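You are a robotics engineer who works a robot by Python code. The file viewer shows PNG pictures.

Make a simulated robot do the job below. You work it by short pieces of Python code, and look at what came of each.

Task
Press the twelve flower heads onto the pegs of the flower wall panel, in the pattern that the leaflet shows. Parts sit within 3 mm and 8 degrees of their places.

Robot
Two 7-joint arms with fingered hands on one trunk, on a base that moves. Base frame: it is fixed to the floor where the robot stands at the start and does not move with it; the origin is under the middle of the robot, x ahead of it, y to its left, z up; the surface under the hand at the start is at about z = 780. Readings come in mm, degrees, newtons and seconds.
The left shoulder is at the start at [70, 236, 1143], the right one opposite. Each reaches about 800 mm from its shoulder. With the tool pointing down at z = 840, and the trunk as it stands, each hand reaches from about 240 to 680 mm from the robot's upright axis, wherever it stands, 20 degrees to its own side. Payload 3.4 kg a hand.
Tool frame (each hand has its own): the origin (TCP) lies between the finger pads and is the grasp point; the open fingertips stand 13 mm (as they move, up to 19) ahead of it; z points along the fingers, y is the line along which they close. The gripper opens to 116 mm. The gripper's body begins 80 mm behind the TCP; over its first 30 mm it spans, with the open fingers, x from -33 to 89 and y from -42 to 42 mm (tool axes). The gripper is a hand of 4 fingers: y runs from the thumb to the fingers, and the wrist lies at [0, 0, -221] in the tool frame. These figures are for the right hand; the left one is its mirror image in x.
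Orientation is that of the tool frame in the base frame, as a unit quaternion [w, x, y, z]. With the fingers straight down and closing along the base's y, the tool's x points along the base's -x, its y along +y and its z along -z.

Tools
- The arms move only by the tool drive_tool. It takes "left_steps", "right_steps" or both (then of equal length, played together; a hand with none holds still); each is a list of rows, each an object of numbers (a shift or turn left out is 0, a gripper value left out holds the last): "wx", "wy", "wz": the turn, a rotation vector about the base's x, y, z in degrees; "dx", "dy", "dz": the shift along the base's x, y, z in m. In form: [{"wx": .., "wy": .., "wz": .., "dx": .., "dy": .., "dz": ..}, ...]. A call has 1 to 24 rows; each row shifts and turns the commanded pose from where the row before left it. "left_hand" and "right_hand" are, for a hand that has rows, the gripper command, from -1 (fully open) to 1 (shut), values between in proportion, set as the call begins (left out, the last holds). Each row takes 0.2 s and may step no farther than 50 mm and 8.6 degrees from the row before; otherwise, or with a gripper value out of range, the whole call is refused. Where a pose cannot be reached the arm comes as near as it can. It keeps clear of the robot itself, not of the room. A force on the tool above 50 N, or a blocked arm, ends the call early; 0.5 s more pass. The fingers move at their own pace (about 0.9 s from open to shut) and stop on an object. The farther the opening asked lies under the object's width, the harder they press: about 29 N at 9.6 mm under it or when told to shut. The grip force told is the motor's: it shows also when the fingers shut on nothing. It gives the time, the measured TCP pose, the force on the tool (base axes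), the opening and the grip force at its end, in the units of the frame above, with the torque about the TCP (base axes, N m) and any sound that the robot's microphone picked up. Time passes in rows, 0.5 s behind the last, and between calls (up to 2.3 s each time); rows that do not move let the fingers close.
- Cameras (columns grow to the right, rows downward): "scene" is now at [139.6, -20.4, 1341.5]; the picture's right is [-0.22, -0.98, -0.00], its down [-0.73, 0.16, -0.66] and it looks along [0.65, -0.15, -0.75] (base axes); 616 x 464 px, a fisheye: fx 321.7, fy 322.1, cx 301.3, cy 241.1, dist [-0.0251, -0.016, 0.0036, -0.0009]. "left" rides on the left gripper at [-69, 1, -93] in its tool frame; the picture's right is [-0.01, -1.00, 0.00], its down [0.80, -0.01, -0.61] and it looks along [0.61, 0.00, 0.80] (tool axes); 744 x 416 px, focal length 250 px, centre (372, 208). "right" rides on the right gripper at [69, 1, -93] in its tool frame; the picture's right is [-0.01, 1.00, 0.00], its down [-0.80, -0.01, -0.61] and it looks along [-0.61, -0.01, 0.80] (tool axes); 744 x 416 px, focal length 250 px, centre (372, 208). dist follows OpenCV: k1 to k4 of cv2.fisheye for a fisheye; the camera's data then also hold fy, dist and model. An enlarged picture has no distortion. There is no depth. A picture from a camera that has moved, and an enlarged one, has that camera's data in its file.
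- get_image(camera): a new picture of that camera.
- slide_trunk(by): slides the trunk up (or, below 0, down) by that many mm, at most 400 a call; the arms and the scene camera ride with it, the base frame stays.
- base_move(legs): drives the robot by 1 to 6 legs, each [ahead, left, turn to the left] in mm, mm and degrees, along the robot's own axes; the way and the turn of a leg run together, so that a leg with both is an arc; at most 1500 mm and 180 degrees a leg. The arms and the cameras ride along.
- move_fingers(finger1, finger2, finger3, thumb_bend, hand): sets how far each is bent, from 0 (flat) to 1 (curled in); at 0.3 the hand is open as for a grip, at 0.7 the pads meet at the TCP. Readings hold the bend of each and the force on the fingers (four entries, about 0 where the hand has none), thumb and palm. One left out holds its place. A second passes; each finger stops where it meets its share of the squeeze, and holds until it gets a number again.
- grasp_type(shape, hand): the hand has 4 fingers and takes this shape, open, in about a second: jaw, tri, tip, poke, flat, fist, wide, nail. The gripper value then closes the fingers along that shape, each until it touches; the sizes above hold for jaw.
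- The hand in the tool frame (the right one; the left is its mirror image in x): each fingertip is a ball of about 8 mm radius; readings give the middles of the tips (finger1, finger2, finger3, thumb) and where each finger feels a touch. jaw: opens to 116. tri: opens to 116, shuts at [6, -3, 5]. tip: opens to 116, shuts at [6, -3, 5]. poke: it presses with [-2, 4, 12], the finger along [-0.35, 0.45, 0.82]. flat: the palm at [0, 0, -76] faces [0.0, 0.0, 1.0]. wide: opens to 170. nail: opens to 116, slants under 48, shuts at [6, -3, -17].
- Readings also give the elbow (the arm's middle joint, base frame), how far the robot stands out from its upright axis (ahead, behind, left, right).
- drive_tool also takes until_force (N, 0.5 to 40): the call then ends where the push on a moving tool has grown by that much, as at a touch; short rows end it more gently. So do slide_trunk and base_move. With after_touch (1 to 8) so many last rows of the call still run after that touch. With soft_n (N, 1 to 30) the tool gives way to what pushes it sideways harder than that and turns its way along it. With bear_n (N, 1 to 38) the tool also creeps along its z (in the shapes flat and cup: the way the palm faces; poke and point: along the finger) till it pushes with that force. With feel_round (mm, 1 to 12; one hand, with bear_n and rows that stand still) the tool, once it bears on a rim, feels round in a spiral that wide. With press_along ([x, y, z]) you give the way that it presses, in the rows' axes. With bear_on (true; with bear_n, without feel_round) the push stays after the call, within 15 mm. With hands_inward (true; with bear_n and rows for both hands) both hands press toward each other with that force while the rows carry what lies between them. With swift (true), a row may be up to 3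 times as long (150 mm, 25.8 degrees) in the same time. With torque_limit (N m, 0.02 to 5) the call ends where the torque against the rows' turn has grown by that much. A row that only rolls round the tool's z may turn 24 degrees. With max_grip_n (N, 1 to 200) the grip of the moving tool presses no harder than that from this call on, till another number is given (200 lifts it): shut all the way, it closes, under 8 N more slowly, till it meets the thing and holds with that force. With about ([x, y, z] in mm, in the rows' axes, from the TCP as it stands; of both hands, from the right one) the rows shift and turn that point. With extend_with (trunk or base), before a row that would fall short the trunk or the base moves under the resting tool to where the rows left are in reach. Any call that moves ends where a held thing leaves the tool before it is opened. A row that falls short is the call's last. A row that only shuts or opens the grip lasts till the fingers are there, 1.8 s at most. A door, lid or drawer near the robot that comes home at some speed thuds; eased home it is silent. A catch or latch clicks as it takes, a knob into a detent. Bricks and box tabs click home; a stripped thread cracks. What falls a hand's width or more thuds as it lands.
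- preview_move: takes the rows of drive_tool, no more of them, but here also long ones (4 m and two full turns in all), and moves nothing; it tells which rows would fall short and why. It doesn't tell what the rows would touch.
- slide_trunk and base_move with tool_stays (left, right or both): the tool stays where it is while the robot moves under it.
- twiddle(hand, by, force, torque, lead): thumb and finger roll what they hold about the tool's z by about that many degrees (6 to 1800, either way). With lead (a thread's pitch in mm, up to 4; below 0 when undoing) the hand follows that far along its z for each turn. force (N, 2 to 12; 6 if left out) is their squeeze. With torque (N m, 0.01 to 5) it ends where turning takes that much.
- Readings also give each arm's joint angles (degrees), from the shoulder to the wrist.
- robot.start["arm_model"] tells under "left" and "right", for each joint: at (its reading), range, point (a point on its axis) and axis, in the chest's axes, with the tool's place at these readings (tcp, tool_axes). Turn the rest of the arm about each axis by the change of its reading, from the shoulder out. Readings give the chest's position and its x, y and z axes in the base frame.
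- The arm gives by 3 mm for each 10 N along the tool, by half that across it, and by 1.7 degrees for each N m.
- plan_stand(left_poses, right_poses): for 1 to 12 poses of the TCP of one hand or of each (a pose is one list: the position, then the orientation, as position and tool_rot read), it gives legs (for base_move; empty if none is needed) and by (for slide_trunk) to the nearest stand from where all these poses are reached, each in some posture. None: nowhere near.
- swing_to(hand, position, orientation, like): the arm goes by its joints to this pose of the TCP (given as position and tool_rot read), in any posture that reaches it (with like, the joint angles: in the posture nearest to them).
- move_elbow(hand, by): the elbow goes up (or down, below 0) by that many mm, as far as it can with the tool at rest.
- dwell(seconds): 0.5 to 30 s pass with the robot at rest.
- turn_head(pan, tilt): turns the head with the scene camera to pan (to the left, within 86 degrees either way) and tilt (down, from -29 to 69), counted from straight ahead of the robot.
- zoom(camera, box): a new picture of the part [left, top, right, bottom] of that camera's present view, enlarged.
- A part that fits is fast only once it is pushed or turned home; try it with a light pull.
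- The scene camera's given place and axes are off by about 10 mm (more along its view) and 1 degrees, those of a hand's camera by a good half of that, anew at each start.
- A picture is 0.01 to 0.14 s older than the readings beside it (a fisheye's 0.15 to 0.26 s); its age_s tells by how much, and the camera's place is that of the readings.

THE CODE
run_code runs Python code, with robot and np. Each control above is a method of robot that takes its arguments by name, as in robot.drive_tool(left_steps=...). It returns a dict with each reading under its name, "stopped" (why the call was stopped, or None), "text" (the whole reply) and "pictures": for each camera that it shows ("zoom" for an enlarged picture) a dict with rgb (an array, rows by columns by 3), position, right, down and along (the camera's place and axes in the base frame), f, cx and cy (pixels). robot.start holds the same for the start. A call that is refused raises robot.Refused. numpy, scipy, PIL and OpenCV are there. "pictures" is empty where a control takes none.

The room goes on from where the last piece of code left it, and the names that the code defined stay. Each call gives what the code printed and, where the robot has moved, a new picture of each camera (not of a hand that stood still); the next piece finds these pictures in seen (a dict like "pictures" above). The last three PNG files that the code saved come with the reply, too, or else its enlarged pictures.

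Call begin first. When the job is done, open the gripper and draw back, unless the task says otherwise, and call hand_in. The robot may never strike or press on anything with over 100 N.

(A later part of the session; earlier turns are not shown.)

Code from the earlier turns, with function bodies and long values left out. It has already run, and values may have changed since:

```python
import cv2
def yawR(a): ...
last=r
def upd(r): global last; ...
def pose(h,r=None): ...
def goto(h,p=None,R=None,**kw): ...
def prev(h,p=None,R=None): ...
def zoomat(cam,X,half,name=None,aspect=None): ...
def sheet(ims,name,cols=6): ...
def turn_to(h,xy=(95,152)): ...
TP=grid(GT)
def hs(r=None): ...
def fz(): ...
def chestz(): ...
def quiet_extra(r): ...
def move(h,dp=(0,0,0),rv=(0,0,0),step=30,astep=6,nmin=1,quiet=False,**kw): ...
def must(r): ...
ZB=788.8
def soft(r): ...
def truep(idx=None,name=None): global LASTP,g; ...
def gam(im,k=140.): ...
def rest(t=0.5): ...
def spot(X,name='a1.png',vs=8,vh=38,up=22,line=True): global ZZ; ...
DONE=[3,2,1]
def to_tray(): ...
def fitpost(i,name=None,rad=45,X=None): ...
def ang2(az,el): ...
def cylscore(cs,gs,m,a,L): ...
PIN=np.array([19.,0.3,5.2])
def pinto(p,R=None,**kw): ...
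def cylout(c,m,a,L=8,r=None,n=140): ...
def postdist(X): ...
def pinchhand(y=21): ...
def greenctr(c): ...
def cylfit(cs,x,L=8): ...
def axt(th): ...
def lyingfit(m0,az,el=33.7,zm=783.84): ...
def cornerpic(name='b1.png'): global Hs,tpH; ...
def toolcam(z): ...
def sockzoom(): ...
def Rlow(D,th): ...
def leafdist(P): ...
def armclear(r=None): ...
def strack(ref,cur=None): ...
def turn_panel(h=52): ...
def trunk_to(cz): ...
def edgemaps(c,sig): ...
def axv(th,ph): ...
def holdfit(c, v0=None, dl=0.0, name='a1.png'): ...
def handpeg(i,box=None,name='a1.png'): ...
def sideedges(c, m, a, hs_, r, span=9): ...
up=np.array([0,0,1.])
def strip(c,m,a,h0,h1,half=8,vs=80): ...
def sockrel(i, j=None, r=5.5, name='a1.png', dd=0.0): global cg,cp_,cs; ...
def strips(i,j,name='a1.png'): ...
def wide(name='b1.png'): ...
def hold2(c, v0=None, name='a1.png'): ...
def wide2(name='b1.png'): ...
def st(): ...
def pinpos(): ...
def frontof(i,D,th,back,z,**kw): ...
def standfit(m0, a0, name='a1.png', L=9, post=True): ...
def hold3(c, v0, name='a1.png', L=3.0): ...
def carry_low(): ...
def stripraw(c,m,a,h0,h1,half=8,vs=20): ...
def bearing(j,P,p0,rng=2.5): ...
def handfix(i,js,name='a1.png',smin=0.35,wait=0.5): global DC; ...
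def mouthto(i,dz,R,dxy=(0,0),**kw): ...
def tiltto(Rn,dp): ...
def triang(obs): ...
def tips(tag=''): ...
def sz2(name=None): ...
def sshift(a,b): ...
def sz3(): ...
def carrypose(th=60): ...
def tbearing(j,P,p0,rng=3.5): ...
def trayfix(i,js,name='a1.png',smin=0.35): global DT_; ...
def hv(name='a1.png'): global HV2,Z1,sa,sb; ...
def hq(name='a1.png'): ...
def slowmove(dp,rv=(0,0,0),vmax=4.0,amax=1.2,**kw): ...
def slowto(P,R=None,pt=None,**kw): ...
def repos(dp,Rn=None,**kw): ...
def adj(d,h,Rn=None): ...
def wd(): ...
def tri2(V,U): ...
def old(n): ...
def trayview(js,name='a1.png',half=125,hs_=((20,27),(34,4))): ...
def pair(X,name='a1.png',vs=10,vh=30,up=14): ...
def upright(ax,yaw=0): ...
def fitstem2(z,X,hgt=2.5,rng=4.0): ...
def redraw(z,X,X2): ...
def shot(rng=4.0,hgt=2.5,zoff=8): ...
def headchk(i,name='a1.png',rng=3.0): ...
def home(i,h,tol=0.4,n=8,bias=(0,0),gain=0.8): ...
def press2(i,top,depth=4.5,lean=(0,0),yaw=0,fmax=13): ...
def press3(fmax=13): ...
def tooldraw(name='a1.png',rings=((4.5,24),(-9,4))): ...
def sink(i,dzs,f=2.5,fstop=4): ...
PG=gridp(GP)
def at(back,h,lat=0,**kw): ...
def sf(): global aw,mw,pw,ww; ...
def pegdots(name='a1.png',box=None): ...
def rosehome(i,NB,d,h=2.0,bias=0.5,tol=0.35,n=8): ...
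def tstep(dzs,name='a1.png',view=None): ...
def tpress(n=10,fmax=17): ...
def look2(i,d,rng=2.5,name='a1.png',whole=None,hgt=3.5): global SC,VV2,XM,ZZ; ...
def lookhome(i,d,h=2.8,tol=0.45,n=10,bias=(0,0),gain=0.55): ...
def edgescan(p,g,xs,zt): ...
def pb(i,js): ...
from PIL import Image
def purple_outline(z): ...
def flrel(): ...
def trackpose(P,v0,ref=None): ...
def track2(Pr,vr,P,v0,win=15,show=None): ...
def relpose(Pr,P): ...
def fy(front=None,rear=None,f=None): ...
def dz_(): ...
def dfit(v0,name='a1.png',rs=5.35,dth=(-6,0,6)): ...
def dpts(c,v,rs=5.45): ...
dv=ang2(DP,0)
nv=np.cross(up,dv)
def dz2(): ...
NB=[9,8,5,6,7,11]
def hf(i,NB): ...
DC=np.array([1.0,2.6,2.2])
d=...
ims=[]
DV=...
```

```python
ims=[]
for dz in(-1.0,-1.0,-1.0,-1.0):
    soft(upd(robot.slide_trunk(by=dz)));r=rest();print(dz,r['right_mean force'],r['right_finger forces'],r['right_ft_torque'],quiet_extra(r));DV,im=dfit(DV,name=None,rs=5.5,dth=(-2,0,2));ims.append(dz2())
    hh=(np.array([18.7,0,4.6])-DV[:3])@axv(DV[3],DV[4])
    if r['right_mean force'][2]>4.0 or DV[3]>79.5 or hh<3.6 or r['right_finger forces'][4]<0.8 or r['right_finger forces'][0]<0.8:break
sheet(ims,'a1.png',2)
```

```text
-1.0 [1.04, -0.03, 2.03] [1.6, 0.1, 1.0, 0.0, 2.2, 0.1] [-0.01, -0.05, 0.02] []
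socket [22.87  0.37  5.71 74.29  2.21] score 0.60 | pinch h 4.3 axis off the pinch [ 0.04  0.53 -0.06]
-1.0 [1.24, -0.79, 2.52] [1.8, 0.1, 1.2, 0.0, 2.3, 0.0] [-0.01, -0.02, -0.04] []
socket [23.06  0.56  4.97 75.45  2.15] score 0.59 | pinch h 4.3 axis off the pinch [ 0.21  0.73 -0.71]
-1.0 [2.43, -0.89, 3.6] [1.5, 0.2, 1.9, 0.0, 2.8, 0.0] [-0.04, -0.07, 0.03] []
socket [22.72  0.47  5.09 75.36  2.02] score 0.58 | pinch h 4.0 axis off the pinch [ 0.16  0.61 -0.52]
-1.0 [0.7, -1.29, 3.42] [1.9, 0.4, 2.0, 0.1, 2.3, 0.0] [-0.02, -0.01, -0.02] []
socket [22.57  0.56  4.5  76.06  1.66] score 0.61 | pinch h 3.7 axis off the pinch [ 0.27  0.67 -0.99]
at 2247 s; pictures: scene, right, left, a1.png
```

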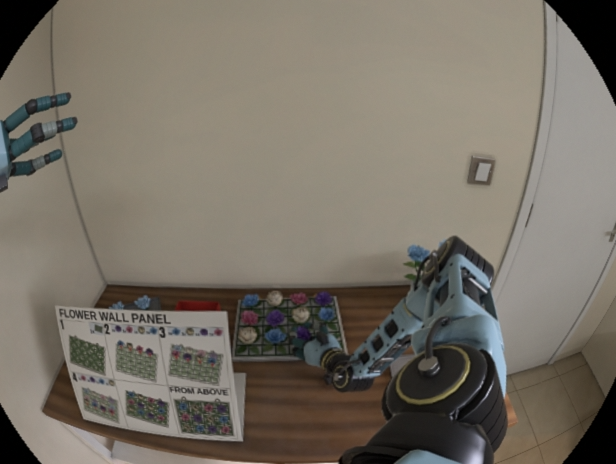

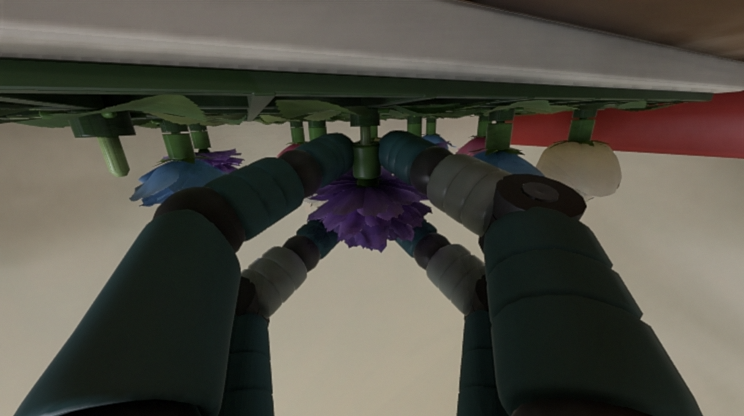

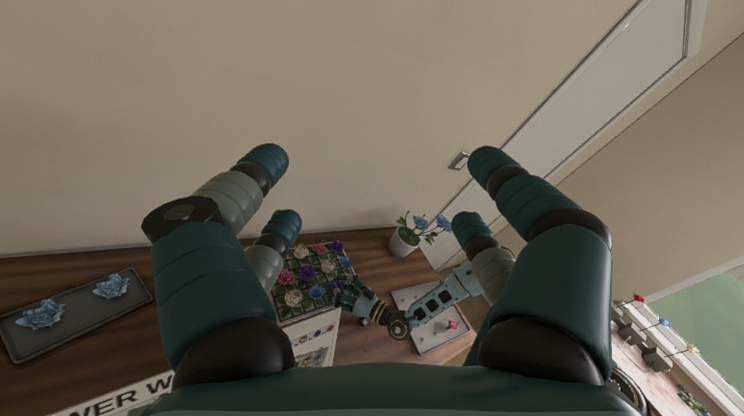

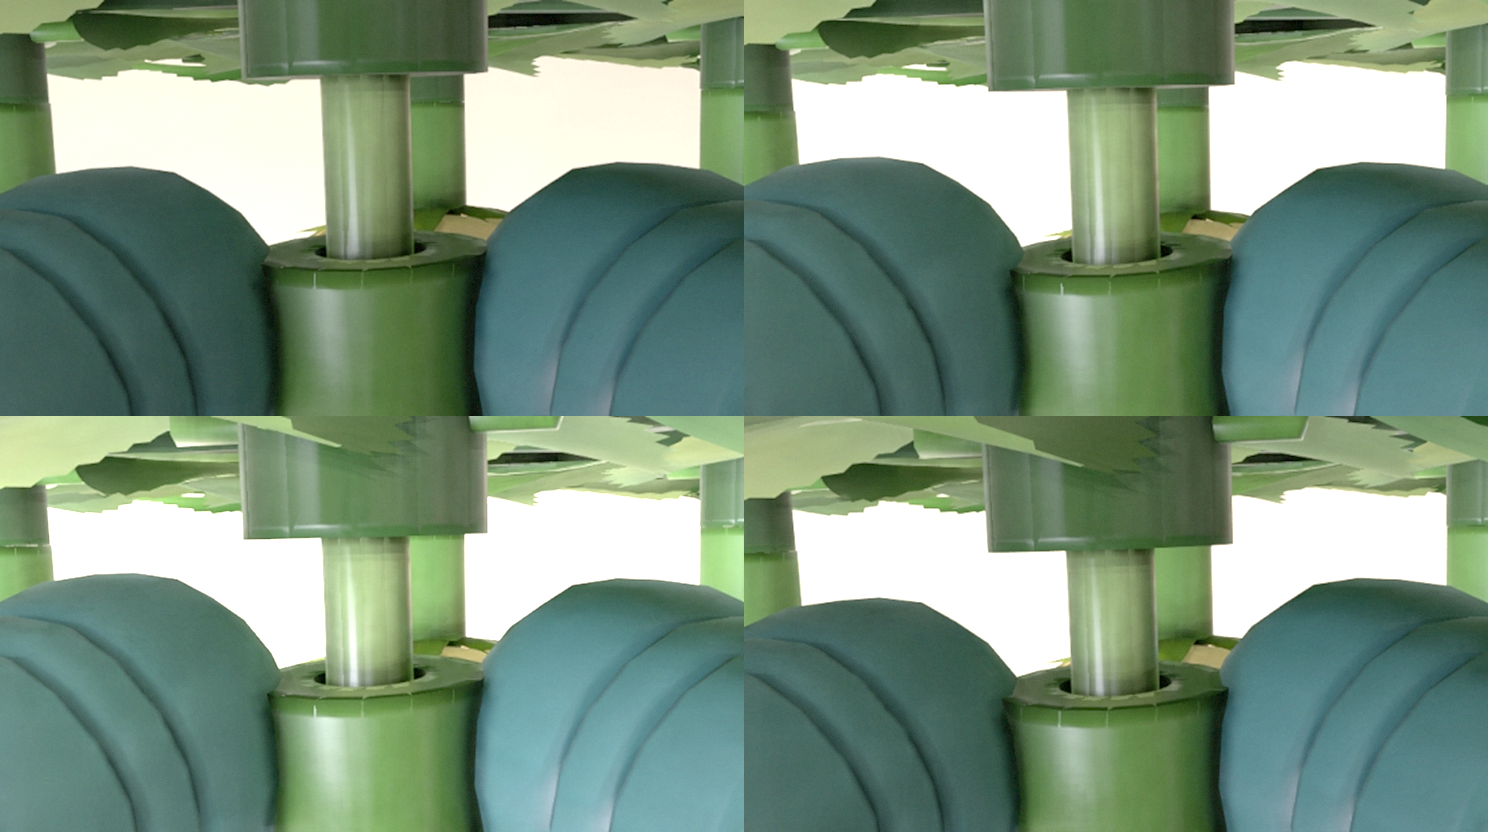

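```python
soft(upd(robot.slide_trunk(by=1.0)));print(last['right_force'])
fy(None,27);ims=[wide2(None)]
fy(15.5);fy(19.5);print(last['right_force']);ims.append(wide2(None))
r=slowmove(-16*dv+[0,0,0.5],vmax=2.0,until_force=2);hs();print(r['stopped']);ims.append(wide2(None))
if not r['stopped']:
    r=slowmove(-22*dv+[0,0,1.5],vmax=3.0,until_force=2);hs();print(r['stopped']);ims.append(wide2(None))
sheet(ims,'a1.png',2);rest()
Image.fromarray(cv2.resize(gam(robot.zoom(camera='right',box=[315,95,415,151])['pictures']['zoom']['rgb'],110.),None,fx=1.5,fy=1.5)).save('b1.png')
```

```text
[1.3, -0.5, 2.6]
w 8.9 g 1.0 ff [0.9, 0.0, 0.1, 0.0, 1.5, 0.1] tips [[19.2, 12.7, 6.0], [-18.6, 19.6, 5.1], [-19.3, -21.9, 5.4], [17.9, -11.5, 5.2]] touch [[18.2, 5.2, 6.5], None, None, [18.4, -4.6, 5.2]]
w 17.7 g 0.0 ff [0.0, 0.0, 0.0, 0.0, 0.1, 0.0] tips [[18.5, 16.0, 5.8], [-19.1, 22.8, 4.7], [-18.8, -27.9, 5.2], [18.5, -17.2, 5.3]] touch None
w 23.8 g 0.0 ff [0.0, 0.1, 0.1, 0.0, 0.1, 0.0] tips [[19.3, 19.5, 6.0], [-18.9, 25.5, 4.8], [-18.8, -27.9, 5.2], [18.9, -20.6, 5.4]] touch None
[0.0, 0.1, 0.3]
w 25.6 g 0.0 ff [0.1, 0.1, 0.0, 0.0, 0.1, 0.1] tips [[18.9, 20.6, 6.1], [-19.0, 28.2, 4.7], [-18.8, -27.9, 5.2], [18.9, -20.6, 5.4]] touch None
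None
w 25.6 g 0.1 ff [0.0, 0.0, 0.1, 0.1, 0.0, 0.1] tips [[18.9, 20.6, 6.1], [-19.0, 28.2, 4.7], [-18.8, -27.9, 5.2], [18.9, -20.6, 5.4]] touch None
None
at 2259 s; pictures: scene, right, a1.png, b1.png
```

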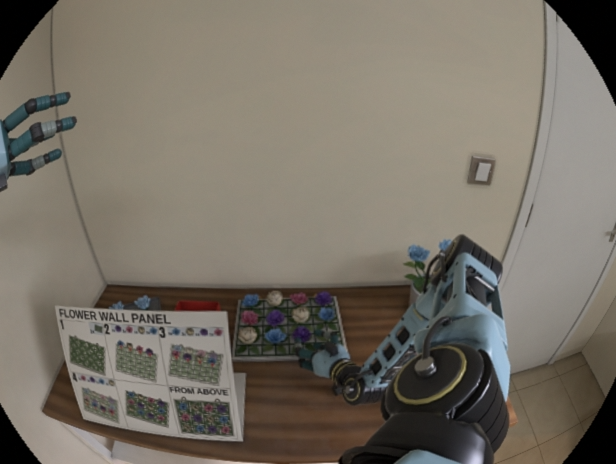

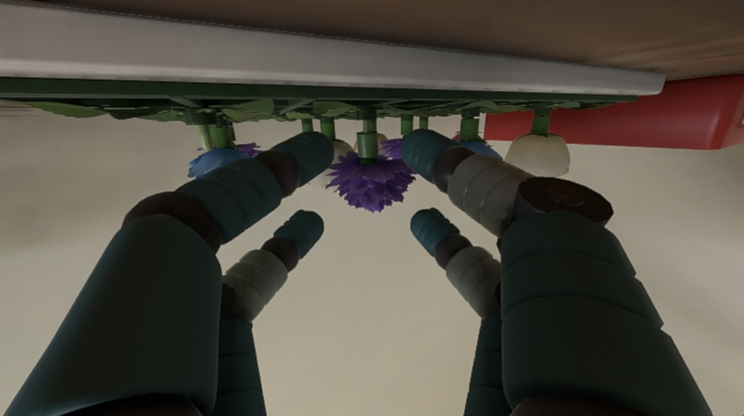

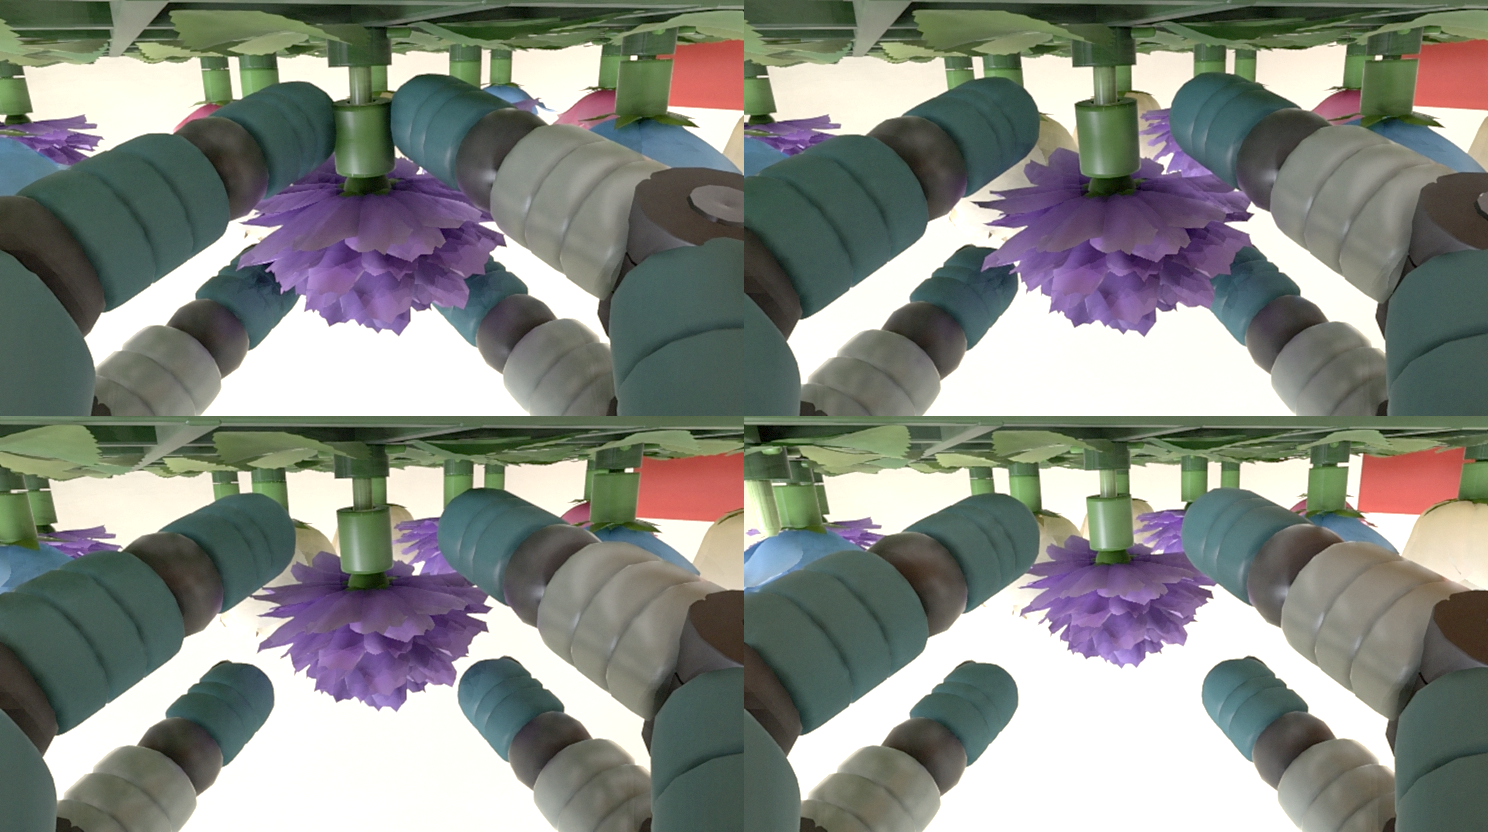

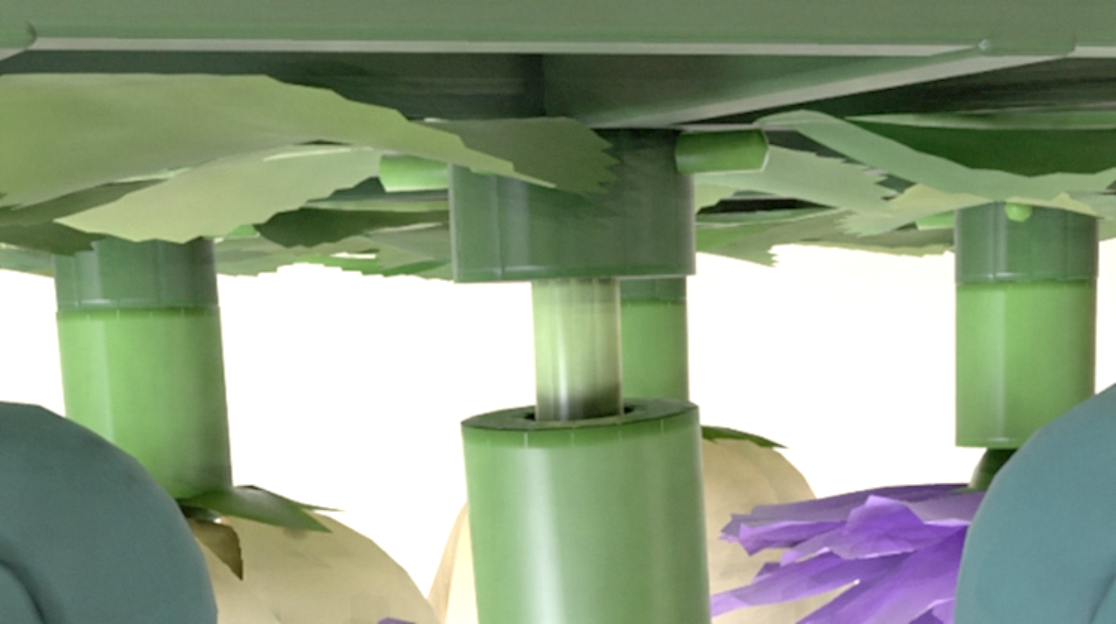

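```python
must(move('right',-5*dv+[0,0,75],step=6,quiet=True,until_force=2.5))
r=must(goto('right',[675,70,915],yawR(0),step=12,astep=5,quiet=True));armclear()
trunk_to(1050);armclear();upd(robot.turn_head(pan=-52,tilt=36))
upd(robot.drive_tool(right_steps=[{}],max_grip_n=30));upd(robot.grasp_type(shape='poke',hand='right'))
OFF=np.array([0.5,-1.8,-0.6]);LEAN=np.array([1.6,1.6,0])
R=yawR(0);t=PG[10]+OFF-R.apply([1.5,-0.6,0])+LEAN;zc=PG[10][2]-4.2+38.5+14
must(goto('right',[t[0],t[1],zc+25],R,step=10,quiet=True))
must(goto('right',[t[0],t[1],zc+9],R,step=5,quiet=True,until_force=2));rest();hs()
tp=truep(name='b1.png');print('bars: finger rel tip',tp[0]+tp[1].apply([1.5,-0.6,14])-PG[10])
spot(PG[10],'a1.png',vs=6,vh=50,up=30)
```

```text
elbow [ 483.1 -159.7 1215.8] wrist [ 675.   69. 1134.] forearm-leaflet 200 joints [56.8, 90.4, -72.0, 94.8, 88.7, -74.7, -33.9]
chest 1047.9 left [ 515.8  417.7 1246.9]
   elbow [ 484.4 -161.2 1058. ] wrist [ 675.   69. 1134.] forearm-leaflet 200 joints [76.0, 90.3, -60.7, 94.7, 91.1, -105.2, -34.0]
w 0.3 g 0.0 ff [0.1, 0.0, 0.0, 0.0, 0.0, 0.0] tips [[18.6, 11.7, -20.5], [-19.1, 12.8, -20.7], [-19.4, -12.0, -20.9], [1.3, 0.7, 6.0]] touch None
bars off [-0.07 -1.72  1.06] score 0.57 n 213
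bars: finger rel tip [ 2.96  0.28 42.38]
at 2275 s; pictures: scene, right, left, b1.png, a1.png
```

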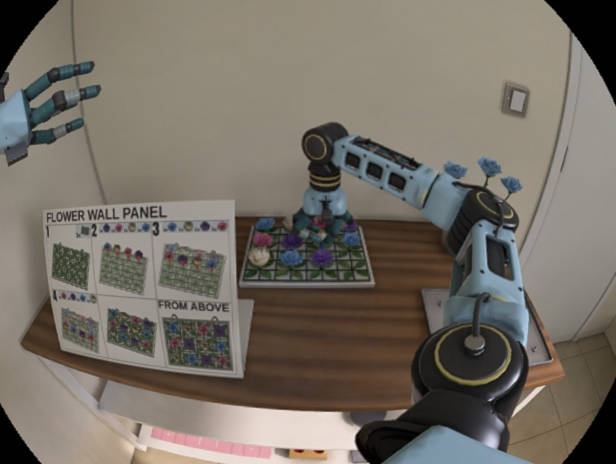

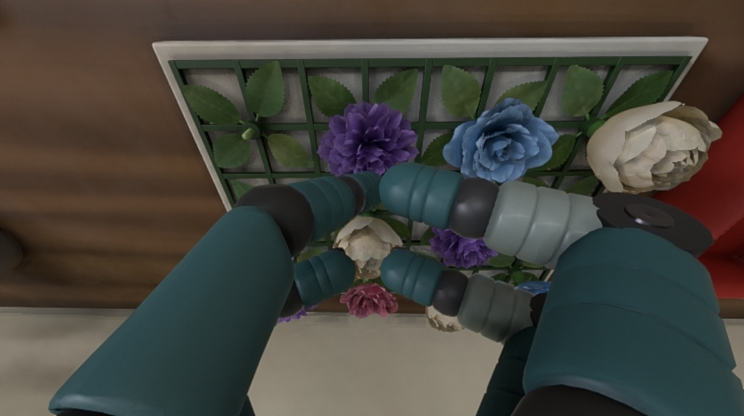

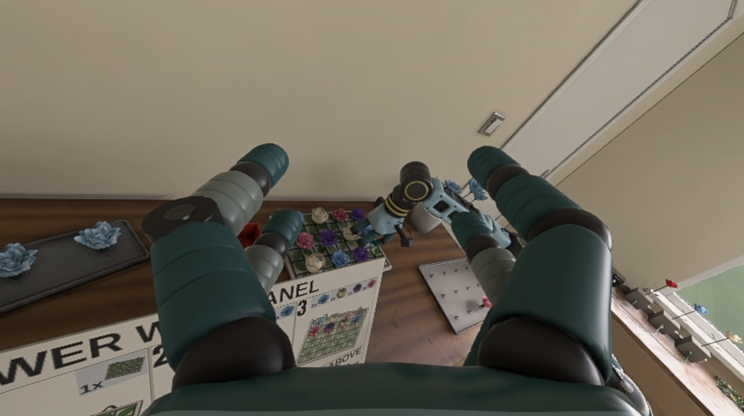

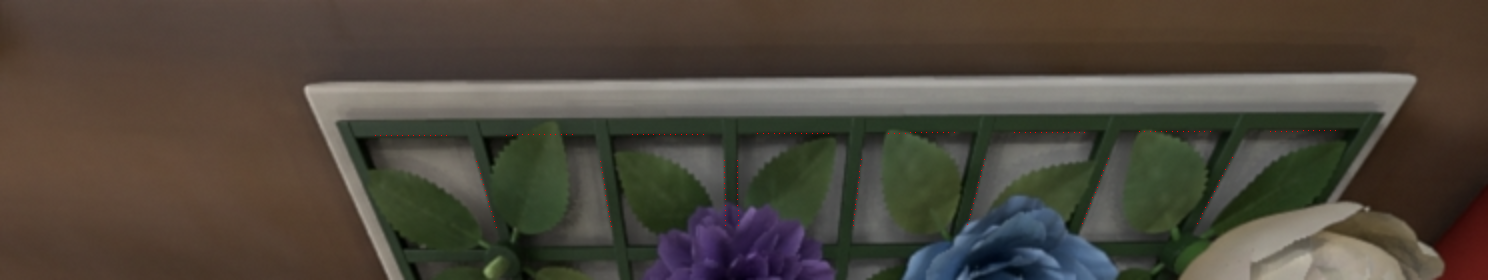

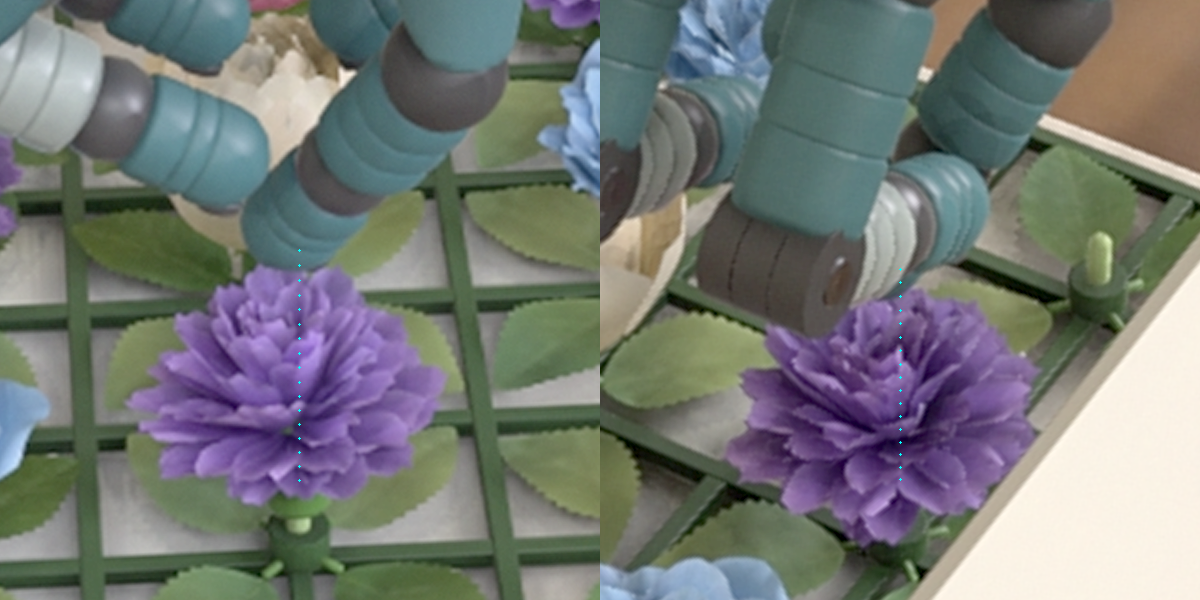

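```python
def fingrel(i):
    rest();tp=truep();f=tp[0]+tp[1].apply([1.5,-0.6,14])-PG[i];print('   finger rel tip',f.round(2));return f
def trimfinger(i,tgt,tol=0.7):
    f=fingrel(i)
    for k in range(4):
        e=np.array([tgt[0]-f[0],tgt[1]-f[1],0])
        if np.hypot(*e[:2])<tol:break
        assert np.hypot(*e[:2])<5
        slowmove(0.85*e,vmax=1.2);f=fingrel(i)
    return f
f=trimfinger(10,(0.8,0.7))
soft(upd(robot.slide_trunk(by=-float(f[2]-(38.5-4.2)-2))));print(last['right_force'],last['right_finger forces'])
ok=tpress(n=12);print(ok)
def home_push(fmax=10,n=5):
    for k in range(n):
        r=upd(robot.slide_trunk(by=-1.0));r2=rest();print('   ',r2['right_mean force'],r2['right_finger forces'][4],quiet_extra(r))
        if r2['right_mean force'][2]>fmax or np.hypot(*r2['right_mean force'][:2])>3:break
if ok: home_push()
rest();spot(PG[10],'a1.png',vs=6,vh=50,up=30)
```

```text
bars off [-0.06 -1.71  1.02] score 0.57 n 213
   finger rel tip [ 2.95  0.27 42.42]
bars off [-0.07 -1.43 -1.82] score 0.61 n 213
   finger rel tip [ 0.74  0.67 42.51]
[0.3, -0.4, 1.9] [0.0, 0.0, 0.0, 0.0, 2.2, 0.0]
[-0.1, 0.3, 4.6] 4.8 [None, None, None, [2.0, -0.9, 16.9]] []
[0.0, -0.4, 6.9] 6.3 [None, None, None, [2.3, -1.3, 16.7]] []
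[0.6, -0.3, 8.2] 8.1 [None, None, None, [2.1, -2.2, 16.3]] []
[-1.4, 1.1, 6.1] 6.5 [None, None, None, [1.5, -1.9, 16.3]] ['heard: snap']
True
    [-0.79, -0.95, 6.73] 6.7 []
    [-1.18, -1.52, 8.23] 7.9 []
    [-1.01, -2.35, 9.06] 9.6 []
    [-1.17, -1.39, 10.83] 11.0 []
at 2287 s; pictures: scene, right, left, a1.png
```

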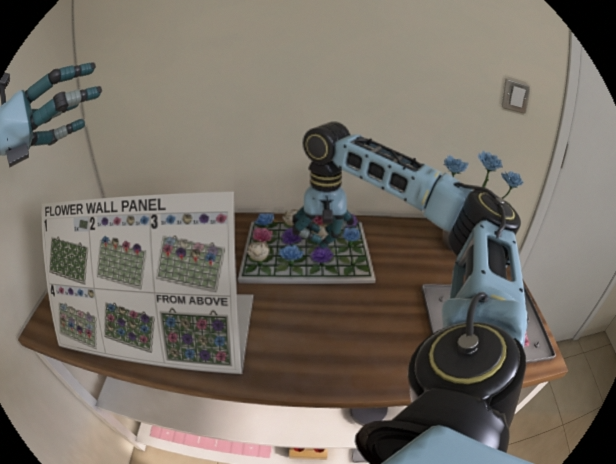

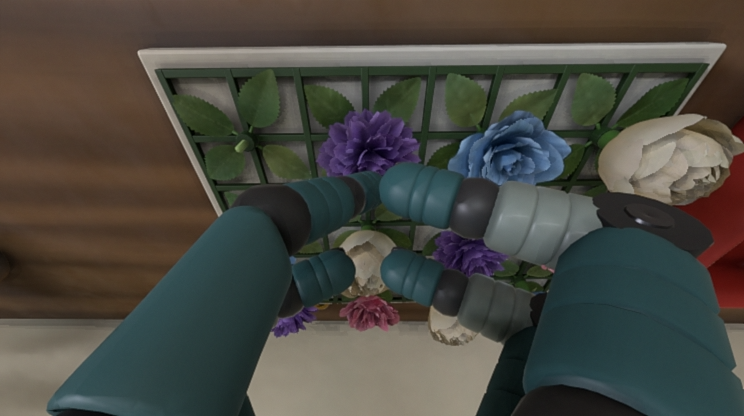

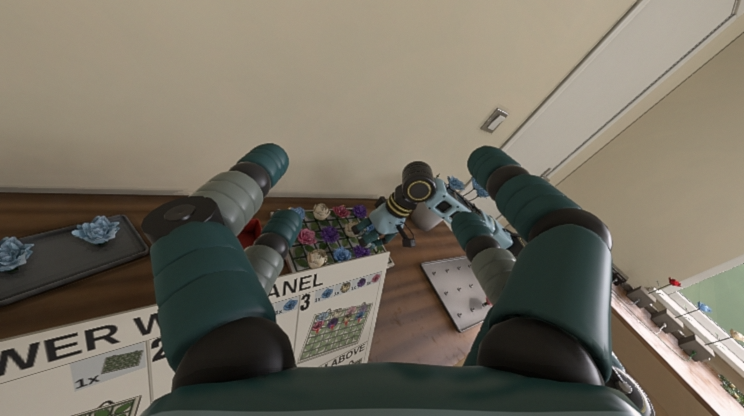

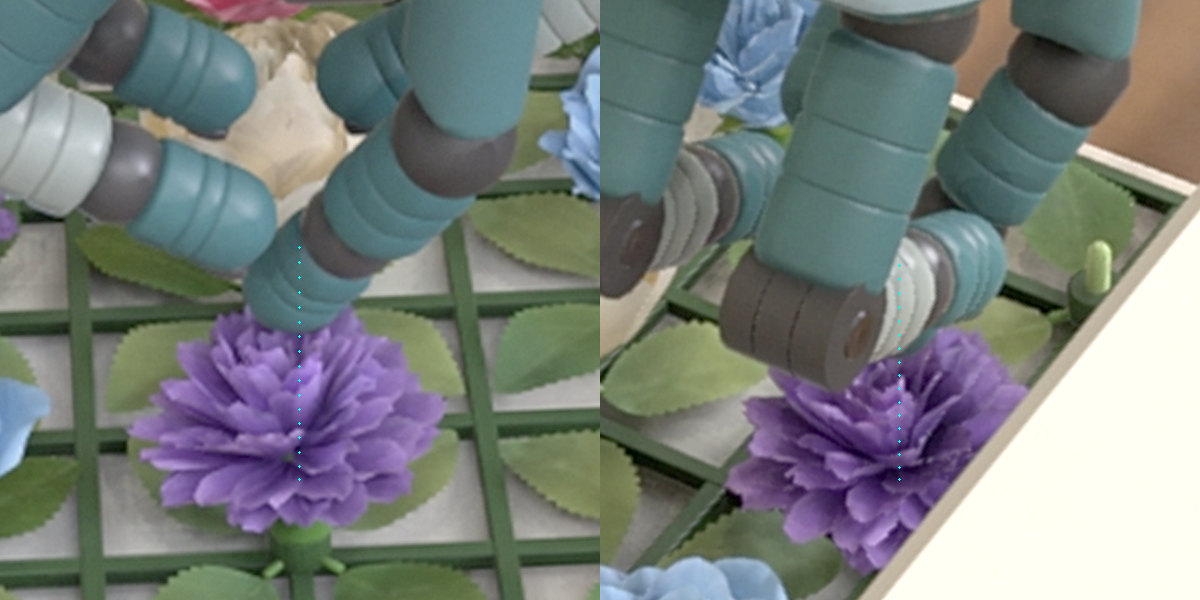

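```python
DONE.append(10)
soft(upd(robot.slide_trunk(by=14.)))
def repress(i,top,fmax=10):
    R=yawR(0);p,_=pose('right');zs=900.
    must(goto('right',[p[0],p[1],zs],R,step=12,quiet=True))
    t=PG[i]+OFF-R.apply([1.5,-0.6,0]);zc=PG[i][2]-9.6+top+14
    must(goto('right',[t[0],t[1],zs],R,step=20,quiet=True));assert armclear()>100
    must(goto('right',[t[0],t[1],zc+9],R,step=6,quiet=True,until_force=2))
    try: f=trimfinger(i,(0,0),tol=1.0);dz=f[2]-(top-9.6)
    except RuntimeError as e: print(e);dz=9
    z0=chestz();tot=0
    r=upd(robot.slide_trunk(by=-float(dz-3)));tot+=dz-3;print(r['right_force'])
    for k in range(12):
        r=upd(robot.slide_trunk(by=-1.5));tot+=1.5;F=np.array(r['right_force']);print('   ',F,r['right_finger forces'][4],quiet_extra(r))
        if F[2]>fmax or np.hypot(*F[:2])>3 or r['stopped']:break
    soft(upd(robot.slide_trunk(by=float(tot))))
repress(9,39);repress(8,53);repress(7,39)
```

```text
elbow [ 521.7  -79.9 1030.7] wrist [ 702.  150. 1123.] forearm-leaflet 154 joints [75.2, 71.4, -56.2, 80.0, 81.5, -108.6, -32.5]
bars off [-0.2  -0.63  0.29] score 0.57 n 208
   finger rel tip [ 1.83  1.49 36.75]
bars off [ 0.36 -1.21 -0.98] score 0.55 n 208
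   finger rel tip [ 0.88  1.04 36.6 ]
bars off [-0.64 -2.07 -2.12] score 0.55 n 205
   finger rel tip [-0.14  0.46 36.65]
[-0.1, 0.4, 0.1]
    [-0.5 -0.5  0.7] 0.1 []
    [ 0.2 -0.1  0.1] 0.0 []
    [ 0.8 -0.2 -0.1] 0.0 []
    [0.8 0.2 1. ] 1.3 []
    [-0.9  0.7  3.5] 3.7 []
    [-0.1 -0.3  5.6] 5.8 []
    [-0.5 -0.6  8.6] 9.0 []
    [ 1.1 -1.1 11. ] 10.6 []
   elbow [ 530.5  -14.2 1026.9] wrist [ 707.  222. 1120.] forearm-leaflet 110 joints [79.9, 57.3, -58.3, 68.2, 76.0, -109.1, -31.2]
bars off [0.18 0.63 0.15] score 0.47 n 173
   finger rel tip [ 0.61 -1.42 51.  ]
bars off [-0.91 -0.61 -0.64] score 0.48 n 173
   finger rel tip [-0.52 -0.55 51.81]
[0.3, -0.1, -0.1]
    [-0.4  0.8 -0.2] 0.0 []
    [ 0.4 -0.2 -0.1] 0.1 []
    [ 0.2 -1.1  2.2] 2.2 []
    [ 0.1 -0.4  5.7] 5.3 []
    [-0.4  0.3  6.8] 6.6 []
    [-0.4 -1.1  7.5] 7.8 []
    [-0.4 -1.  11.3] 11.3 []
   elbow [ 507.6 -121.7 1041.1] wrist [ 773.    9. 1121.] forearm-leaflet 277 joints [73.3, 81.0, -53.9, 63.4, 78.9, -106.0, -58.3]
bars off [-0.14 -0.81 -0.08] score 0.52 n 257
   finger rel tip [-0.2  -0.97 37.52]
[-1.2, -0.1, 0.5]
    [ 0.  -0.5 -1.1] 0.0 []
    [ 0.2 -0.7 -0.3] 0.0 []
    [0.  1.2 0.2] 0.0 []
    [ 0.2 -0.4 -1. ] 0.1 []
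    [-0.5  0.3  3.4] 2.7 []
    [ 0.3 -1.4  4. ] 4.0 []
    [-0.8 -0.5  8.5] 7.8 []
    [-1.1 -0.4 12.2] 12.1 []
at 2331 s; pictures: scene, right, left
```

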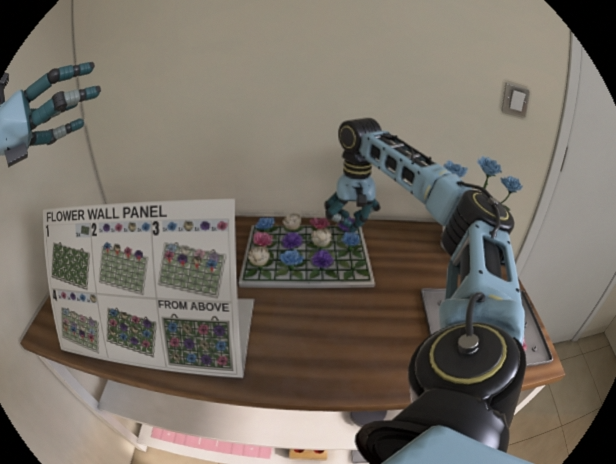

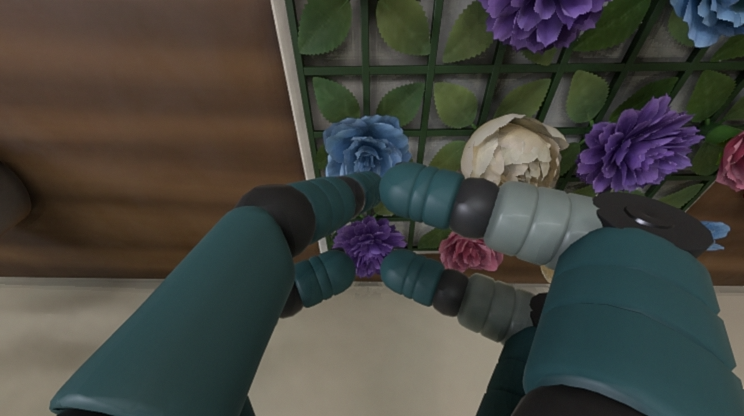

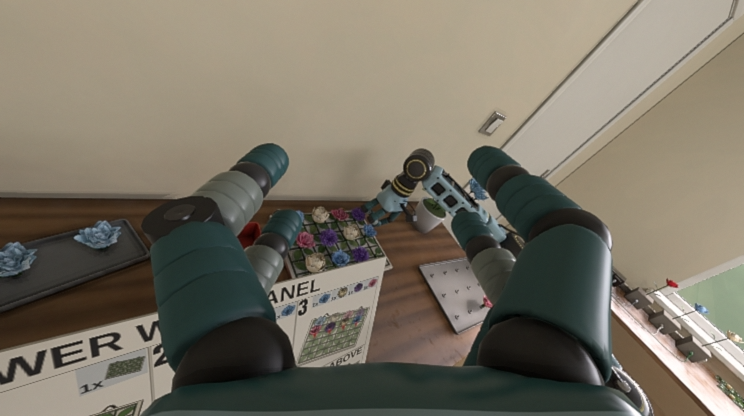

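```python
must(goto('right',[760,10,905],yawR(0),step=12,quiet=True));upd(robot.grasp_type(shape='jaw',hand='right'))
must(upd(robot.slide_trunk(by=float(1143-chestz()))));must(goto('right',[620,-20,960],yawR(0),step=25,quiet=True))
must(turn_to(52,xy=(95,152)))
to_tray()
must(goto('right',[490,-295,900],yawR(-5.7),step=20,quiet=True));rest()
for j in (9,11,6,5,7): print(j,fitpost(j,rad=35))
Zt=trayview([10],half=100,hs_=((0,5.9),(28,27),(39,4)))
Zs=zoomat('scene',np.r_[TP[10][:2],ZB+15],25,'b1.png')
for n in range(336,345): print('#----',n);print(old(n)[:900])
```

```text
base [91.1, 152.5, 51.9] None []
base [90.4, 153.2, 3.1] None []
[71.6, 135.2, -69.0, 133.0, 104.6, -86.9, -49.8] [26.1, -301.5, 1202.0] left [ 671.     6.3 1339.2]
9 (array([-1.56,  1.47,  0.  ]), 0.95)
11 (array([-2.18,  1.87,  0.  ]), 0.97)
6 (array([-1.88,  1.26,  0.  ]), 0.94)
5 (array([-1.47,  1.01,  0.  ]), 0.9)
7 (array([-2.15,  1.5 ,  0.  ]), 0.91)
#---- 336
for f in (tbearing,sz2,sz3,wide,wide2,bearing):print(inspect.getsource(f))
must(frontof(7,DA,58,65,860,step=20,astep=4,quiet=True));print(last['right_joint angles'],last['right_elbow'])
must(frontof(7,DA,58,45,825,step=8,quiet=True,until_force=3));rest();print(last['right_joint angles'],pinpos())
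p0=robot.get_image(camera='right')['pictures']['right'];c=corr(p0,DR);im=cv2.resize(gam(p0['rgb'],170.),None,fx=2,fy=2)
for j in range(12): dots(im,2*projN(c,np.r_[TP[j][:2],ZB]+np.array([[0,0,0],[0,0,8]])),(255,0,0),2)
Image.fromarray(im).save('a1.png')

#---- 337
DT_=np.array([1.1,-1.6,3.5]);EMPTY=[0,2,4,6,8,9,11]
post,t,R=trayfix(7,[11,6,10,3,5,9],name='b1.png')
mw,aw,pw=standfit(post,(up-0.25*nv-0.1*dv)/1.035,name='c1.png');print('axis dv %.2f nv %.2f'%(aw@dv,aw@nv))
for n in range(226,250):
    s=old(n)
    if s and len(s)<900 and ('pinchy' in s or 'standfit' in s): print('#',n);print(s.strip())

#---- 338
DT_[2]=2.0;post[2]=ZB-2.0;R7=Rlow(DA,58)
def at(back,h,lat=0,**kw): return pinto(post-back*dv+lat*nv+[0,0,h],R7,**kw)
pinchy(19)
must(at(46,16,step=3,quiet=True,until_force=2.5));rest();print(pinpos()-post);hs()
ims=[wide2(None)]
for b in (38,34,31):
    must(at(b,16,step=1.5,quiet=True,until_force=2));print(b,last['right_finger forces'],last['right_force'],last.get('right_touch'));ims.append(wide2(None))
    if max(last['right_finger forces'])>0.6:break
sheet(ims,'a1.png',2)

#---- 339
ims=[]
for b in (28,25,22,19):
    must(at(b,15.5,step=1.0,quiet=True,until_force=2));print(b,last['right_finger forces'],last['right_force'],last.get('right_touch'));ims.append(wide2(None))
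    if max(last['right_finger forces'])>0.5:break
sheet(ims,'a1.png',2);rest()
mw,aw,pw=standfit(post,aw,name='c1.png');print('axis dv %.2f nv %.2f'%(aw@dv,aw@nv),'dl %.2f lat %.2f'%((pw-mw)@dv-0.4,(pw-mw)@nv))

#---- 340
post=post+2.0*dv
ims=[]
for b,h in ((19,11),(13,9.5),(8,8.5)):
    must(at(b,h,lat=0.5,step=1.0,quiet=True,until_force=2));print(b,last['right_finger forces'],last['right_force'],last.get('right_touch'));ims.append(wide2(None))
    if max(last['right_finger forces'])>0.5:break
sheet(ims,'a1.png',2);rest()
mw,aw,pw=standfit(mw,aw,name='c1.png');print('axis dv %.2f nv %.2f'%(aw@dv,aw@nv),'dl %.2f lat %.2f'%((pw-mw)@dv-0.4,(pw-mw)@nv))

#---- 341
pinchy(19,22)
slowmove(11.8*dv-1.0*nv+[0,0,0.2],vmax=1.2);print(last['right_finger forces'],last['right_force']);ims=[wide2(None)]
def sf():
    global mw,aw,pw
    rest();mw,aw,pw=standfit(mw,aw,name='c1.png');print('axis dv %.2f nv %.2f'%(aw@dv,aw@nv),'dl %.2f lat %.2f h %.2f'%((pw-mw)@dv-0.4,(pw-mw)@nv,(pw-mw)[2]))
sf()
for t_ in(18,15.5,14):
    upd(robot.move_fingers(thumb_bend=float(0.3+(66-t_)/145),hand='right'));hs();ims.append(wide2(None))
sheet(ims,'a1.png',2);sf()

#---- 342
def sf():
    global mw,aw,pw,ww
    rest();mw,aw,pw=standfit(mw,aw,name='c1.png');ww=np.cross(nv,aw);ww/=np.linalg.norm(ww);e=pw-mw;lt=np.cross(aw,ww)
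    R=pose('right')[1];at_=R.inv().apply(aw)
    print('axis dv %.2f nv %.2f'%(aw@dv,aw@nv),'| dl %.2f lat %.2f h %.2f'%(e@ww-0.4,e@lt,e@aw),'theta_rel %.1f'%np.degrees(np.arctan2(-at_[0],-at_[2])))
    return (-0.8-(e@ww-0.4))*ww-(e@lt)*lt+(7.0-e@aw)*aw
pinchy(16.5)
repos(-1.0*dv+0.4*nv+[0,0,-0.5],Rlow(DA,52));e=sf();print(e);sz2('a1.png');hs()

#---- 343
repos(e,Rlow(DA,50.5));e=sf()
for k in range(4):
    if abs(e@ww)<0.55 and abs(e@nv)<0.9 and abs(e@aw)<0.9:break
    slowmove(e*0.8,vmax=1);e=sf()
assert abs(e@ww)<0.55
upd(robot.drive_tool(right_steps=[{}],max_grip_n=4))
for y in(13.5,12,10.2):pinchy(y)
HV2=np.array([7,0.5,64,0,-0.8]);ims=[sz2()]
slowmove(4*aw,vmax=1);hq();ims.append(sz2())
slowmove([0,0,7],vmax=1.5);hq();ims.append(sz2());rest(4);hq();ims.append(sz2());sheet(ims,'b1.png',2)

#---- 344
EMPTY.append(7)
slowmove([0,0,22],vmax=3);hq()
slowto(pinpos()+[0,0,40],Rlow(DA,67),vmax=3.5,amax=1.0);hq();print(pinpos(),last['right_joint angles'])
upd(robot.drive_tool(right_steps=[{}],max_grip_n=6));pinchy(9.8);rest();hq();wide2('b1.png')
at 2348 s; pictures: scene, right, left, a1.png, b1.png
```

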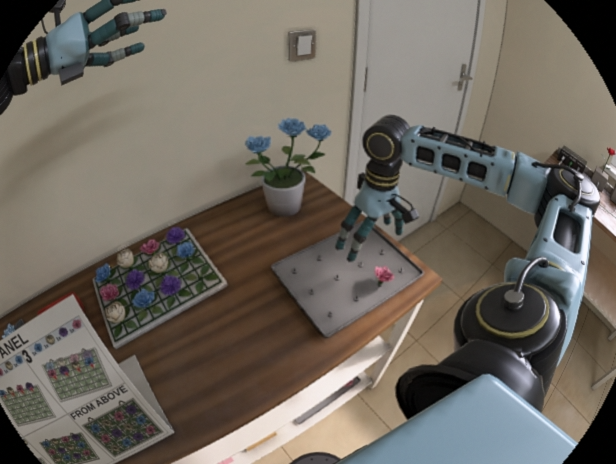

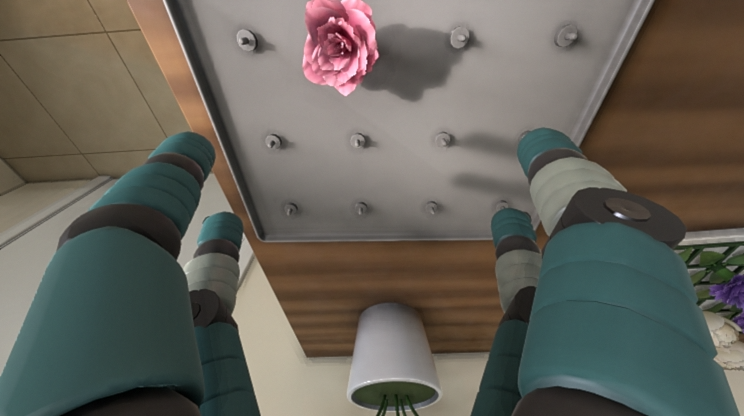

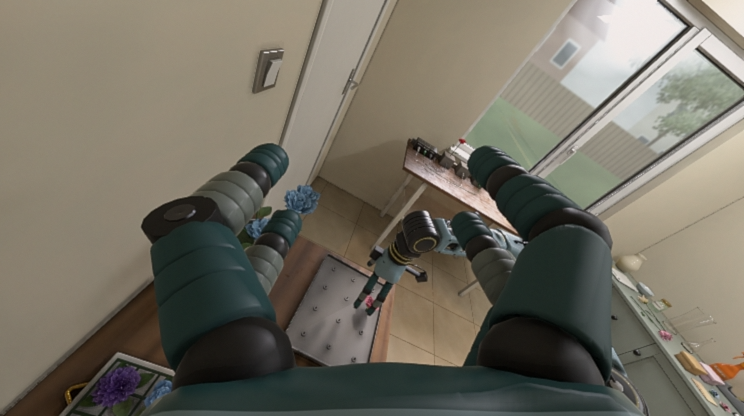

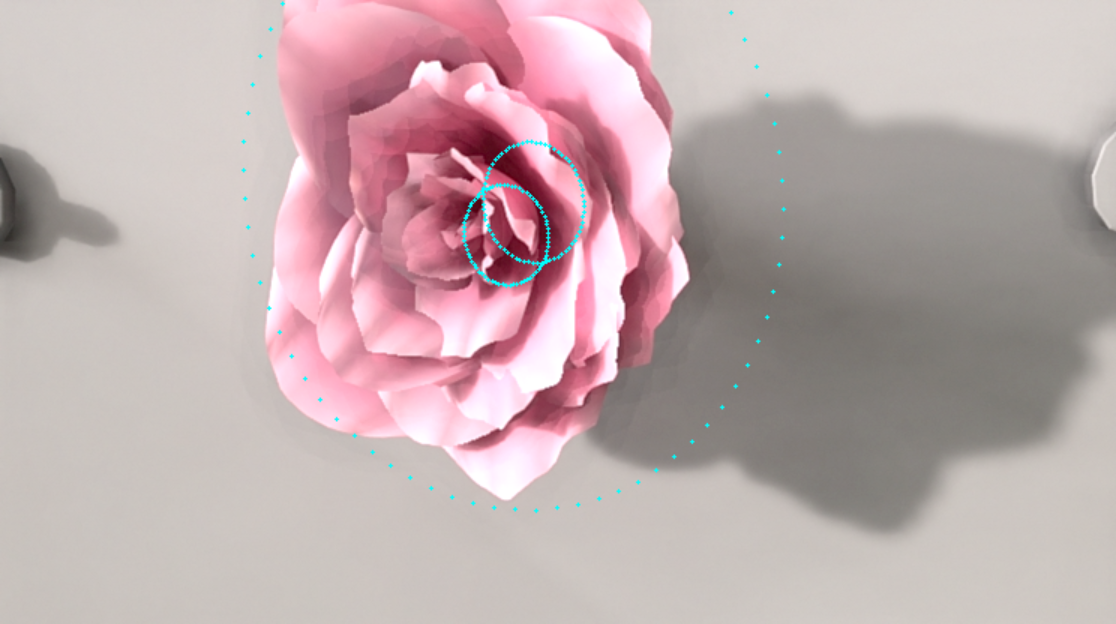

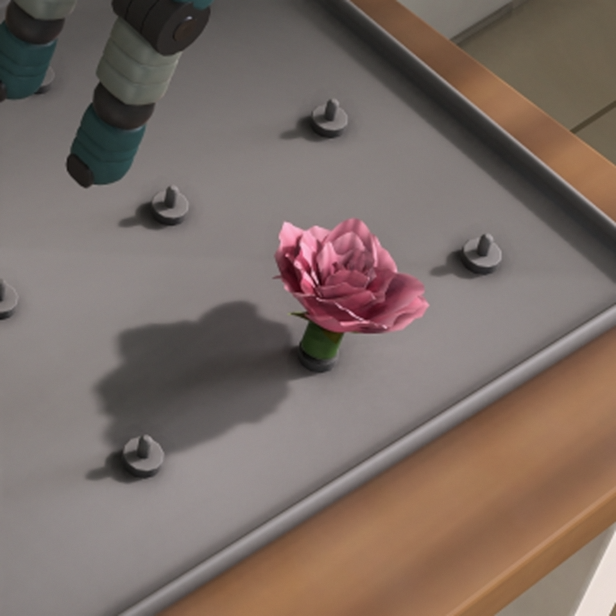

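```python
must(upd(robot.slide_trunk(by=70.)));print(chestz(),pose('right')[0],last['right_joint angles'])
pinchhand(21)
DA=-80;dv=ang2(DA,0);nv=np.cross(up,dv)
for th,back,z in((20,50,900),(50,60,850),(50,0,795)):
    R=Rlow(DA,th);P=np.r_[TP[10][:2],z]-back*dv
    print(th,prev('right',P-R.apply(PIN),R)[:260].replace('\n',' '))
```

```text
1210.5 [ 490.7 -292.6  968.4] [66.9, 96.4, -71.8, 110.5, 90.5, -84.8, -66.8]
w 54.6 g 0.1 ff [0.0, 0.0, 0.0, 0.0, 0.0, 0.1] tips [[19.5, 23.9, -5.1], [-19.1, 13.2, -21.4], [-19.3, -11.9, -20.9], [17.9, -45.0, 5.6]] touch None
w 74.4 g 0.1 ff [0.0, 0.0, 0.0, 0.1, 0.0, 0.0] tips [[19.6, 43.7, 4.5], [-19.1, 13.2, -21.4], [-19.3, -11.9, -20.9], [17.9, -46.2, 5.2]] touch None
w 28.4 g 0.1 ff [0.0, 0.0, 0.0, 0.0, 0.0, 0.1] tips [[19.1, 21.5, 5.0], [-19.1, 13.2, -21.4], [-19.3, -11.9, -20.9], [17.9, -21.0, 4.5]] touch None
20 every row is in reach right fingertips at the last pose, as now bent (base frame): [[455.0, -246.0, 899.0], [450.0, -273.0, 937.0], [426.0, -278.0, 937.0], [412.0, -254.0, 900.0]]
50 every row is in reach right fingertips at the last pose, as now bent (base frame): [[453.0, -236.0, 849.0], [445.0, -242.0, 895.0], [420.0, -246.0, 895.0], [410.0, -244.0, 850.0]]
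50 every row is in reach right fingertips at the last pose, as now bent (base frame): [[463.0, -296.0, 794.0], [454.0, -301.0, 840.0], [430.0, -306.0, 840.0], [420.0, -304.0, 795.0]]
at 2356 s; pictures: scene, right, left
```

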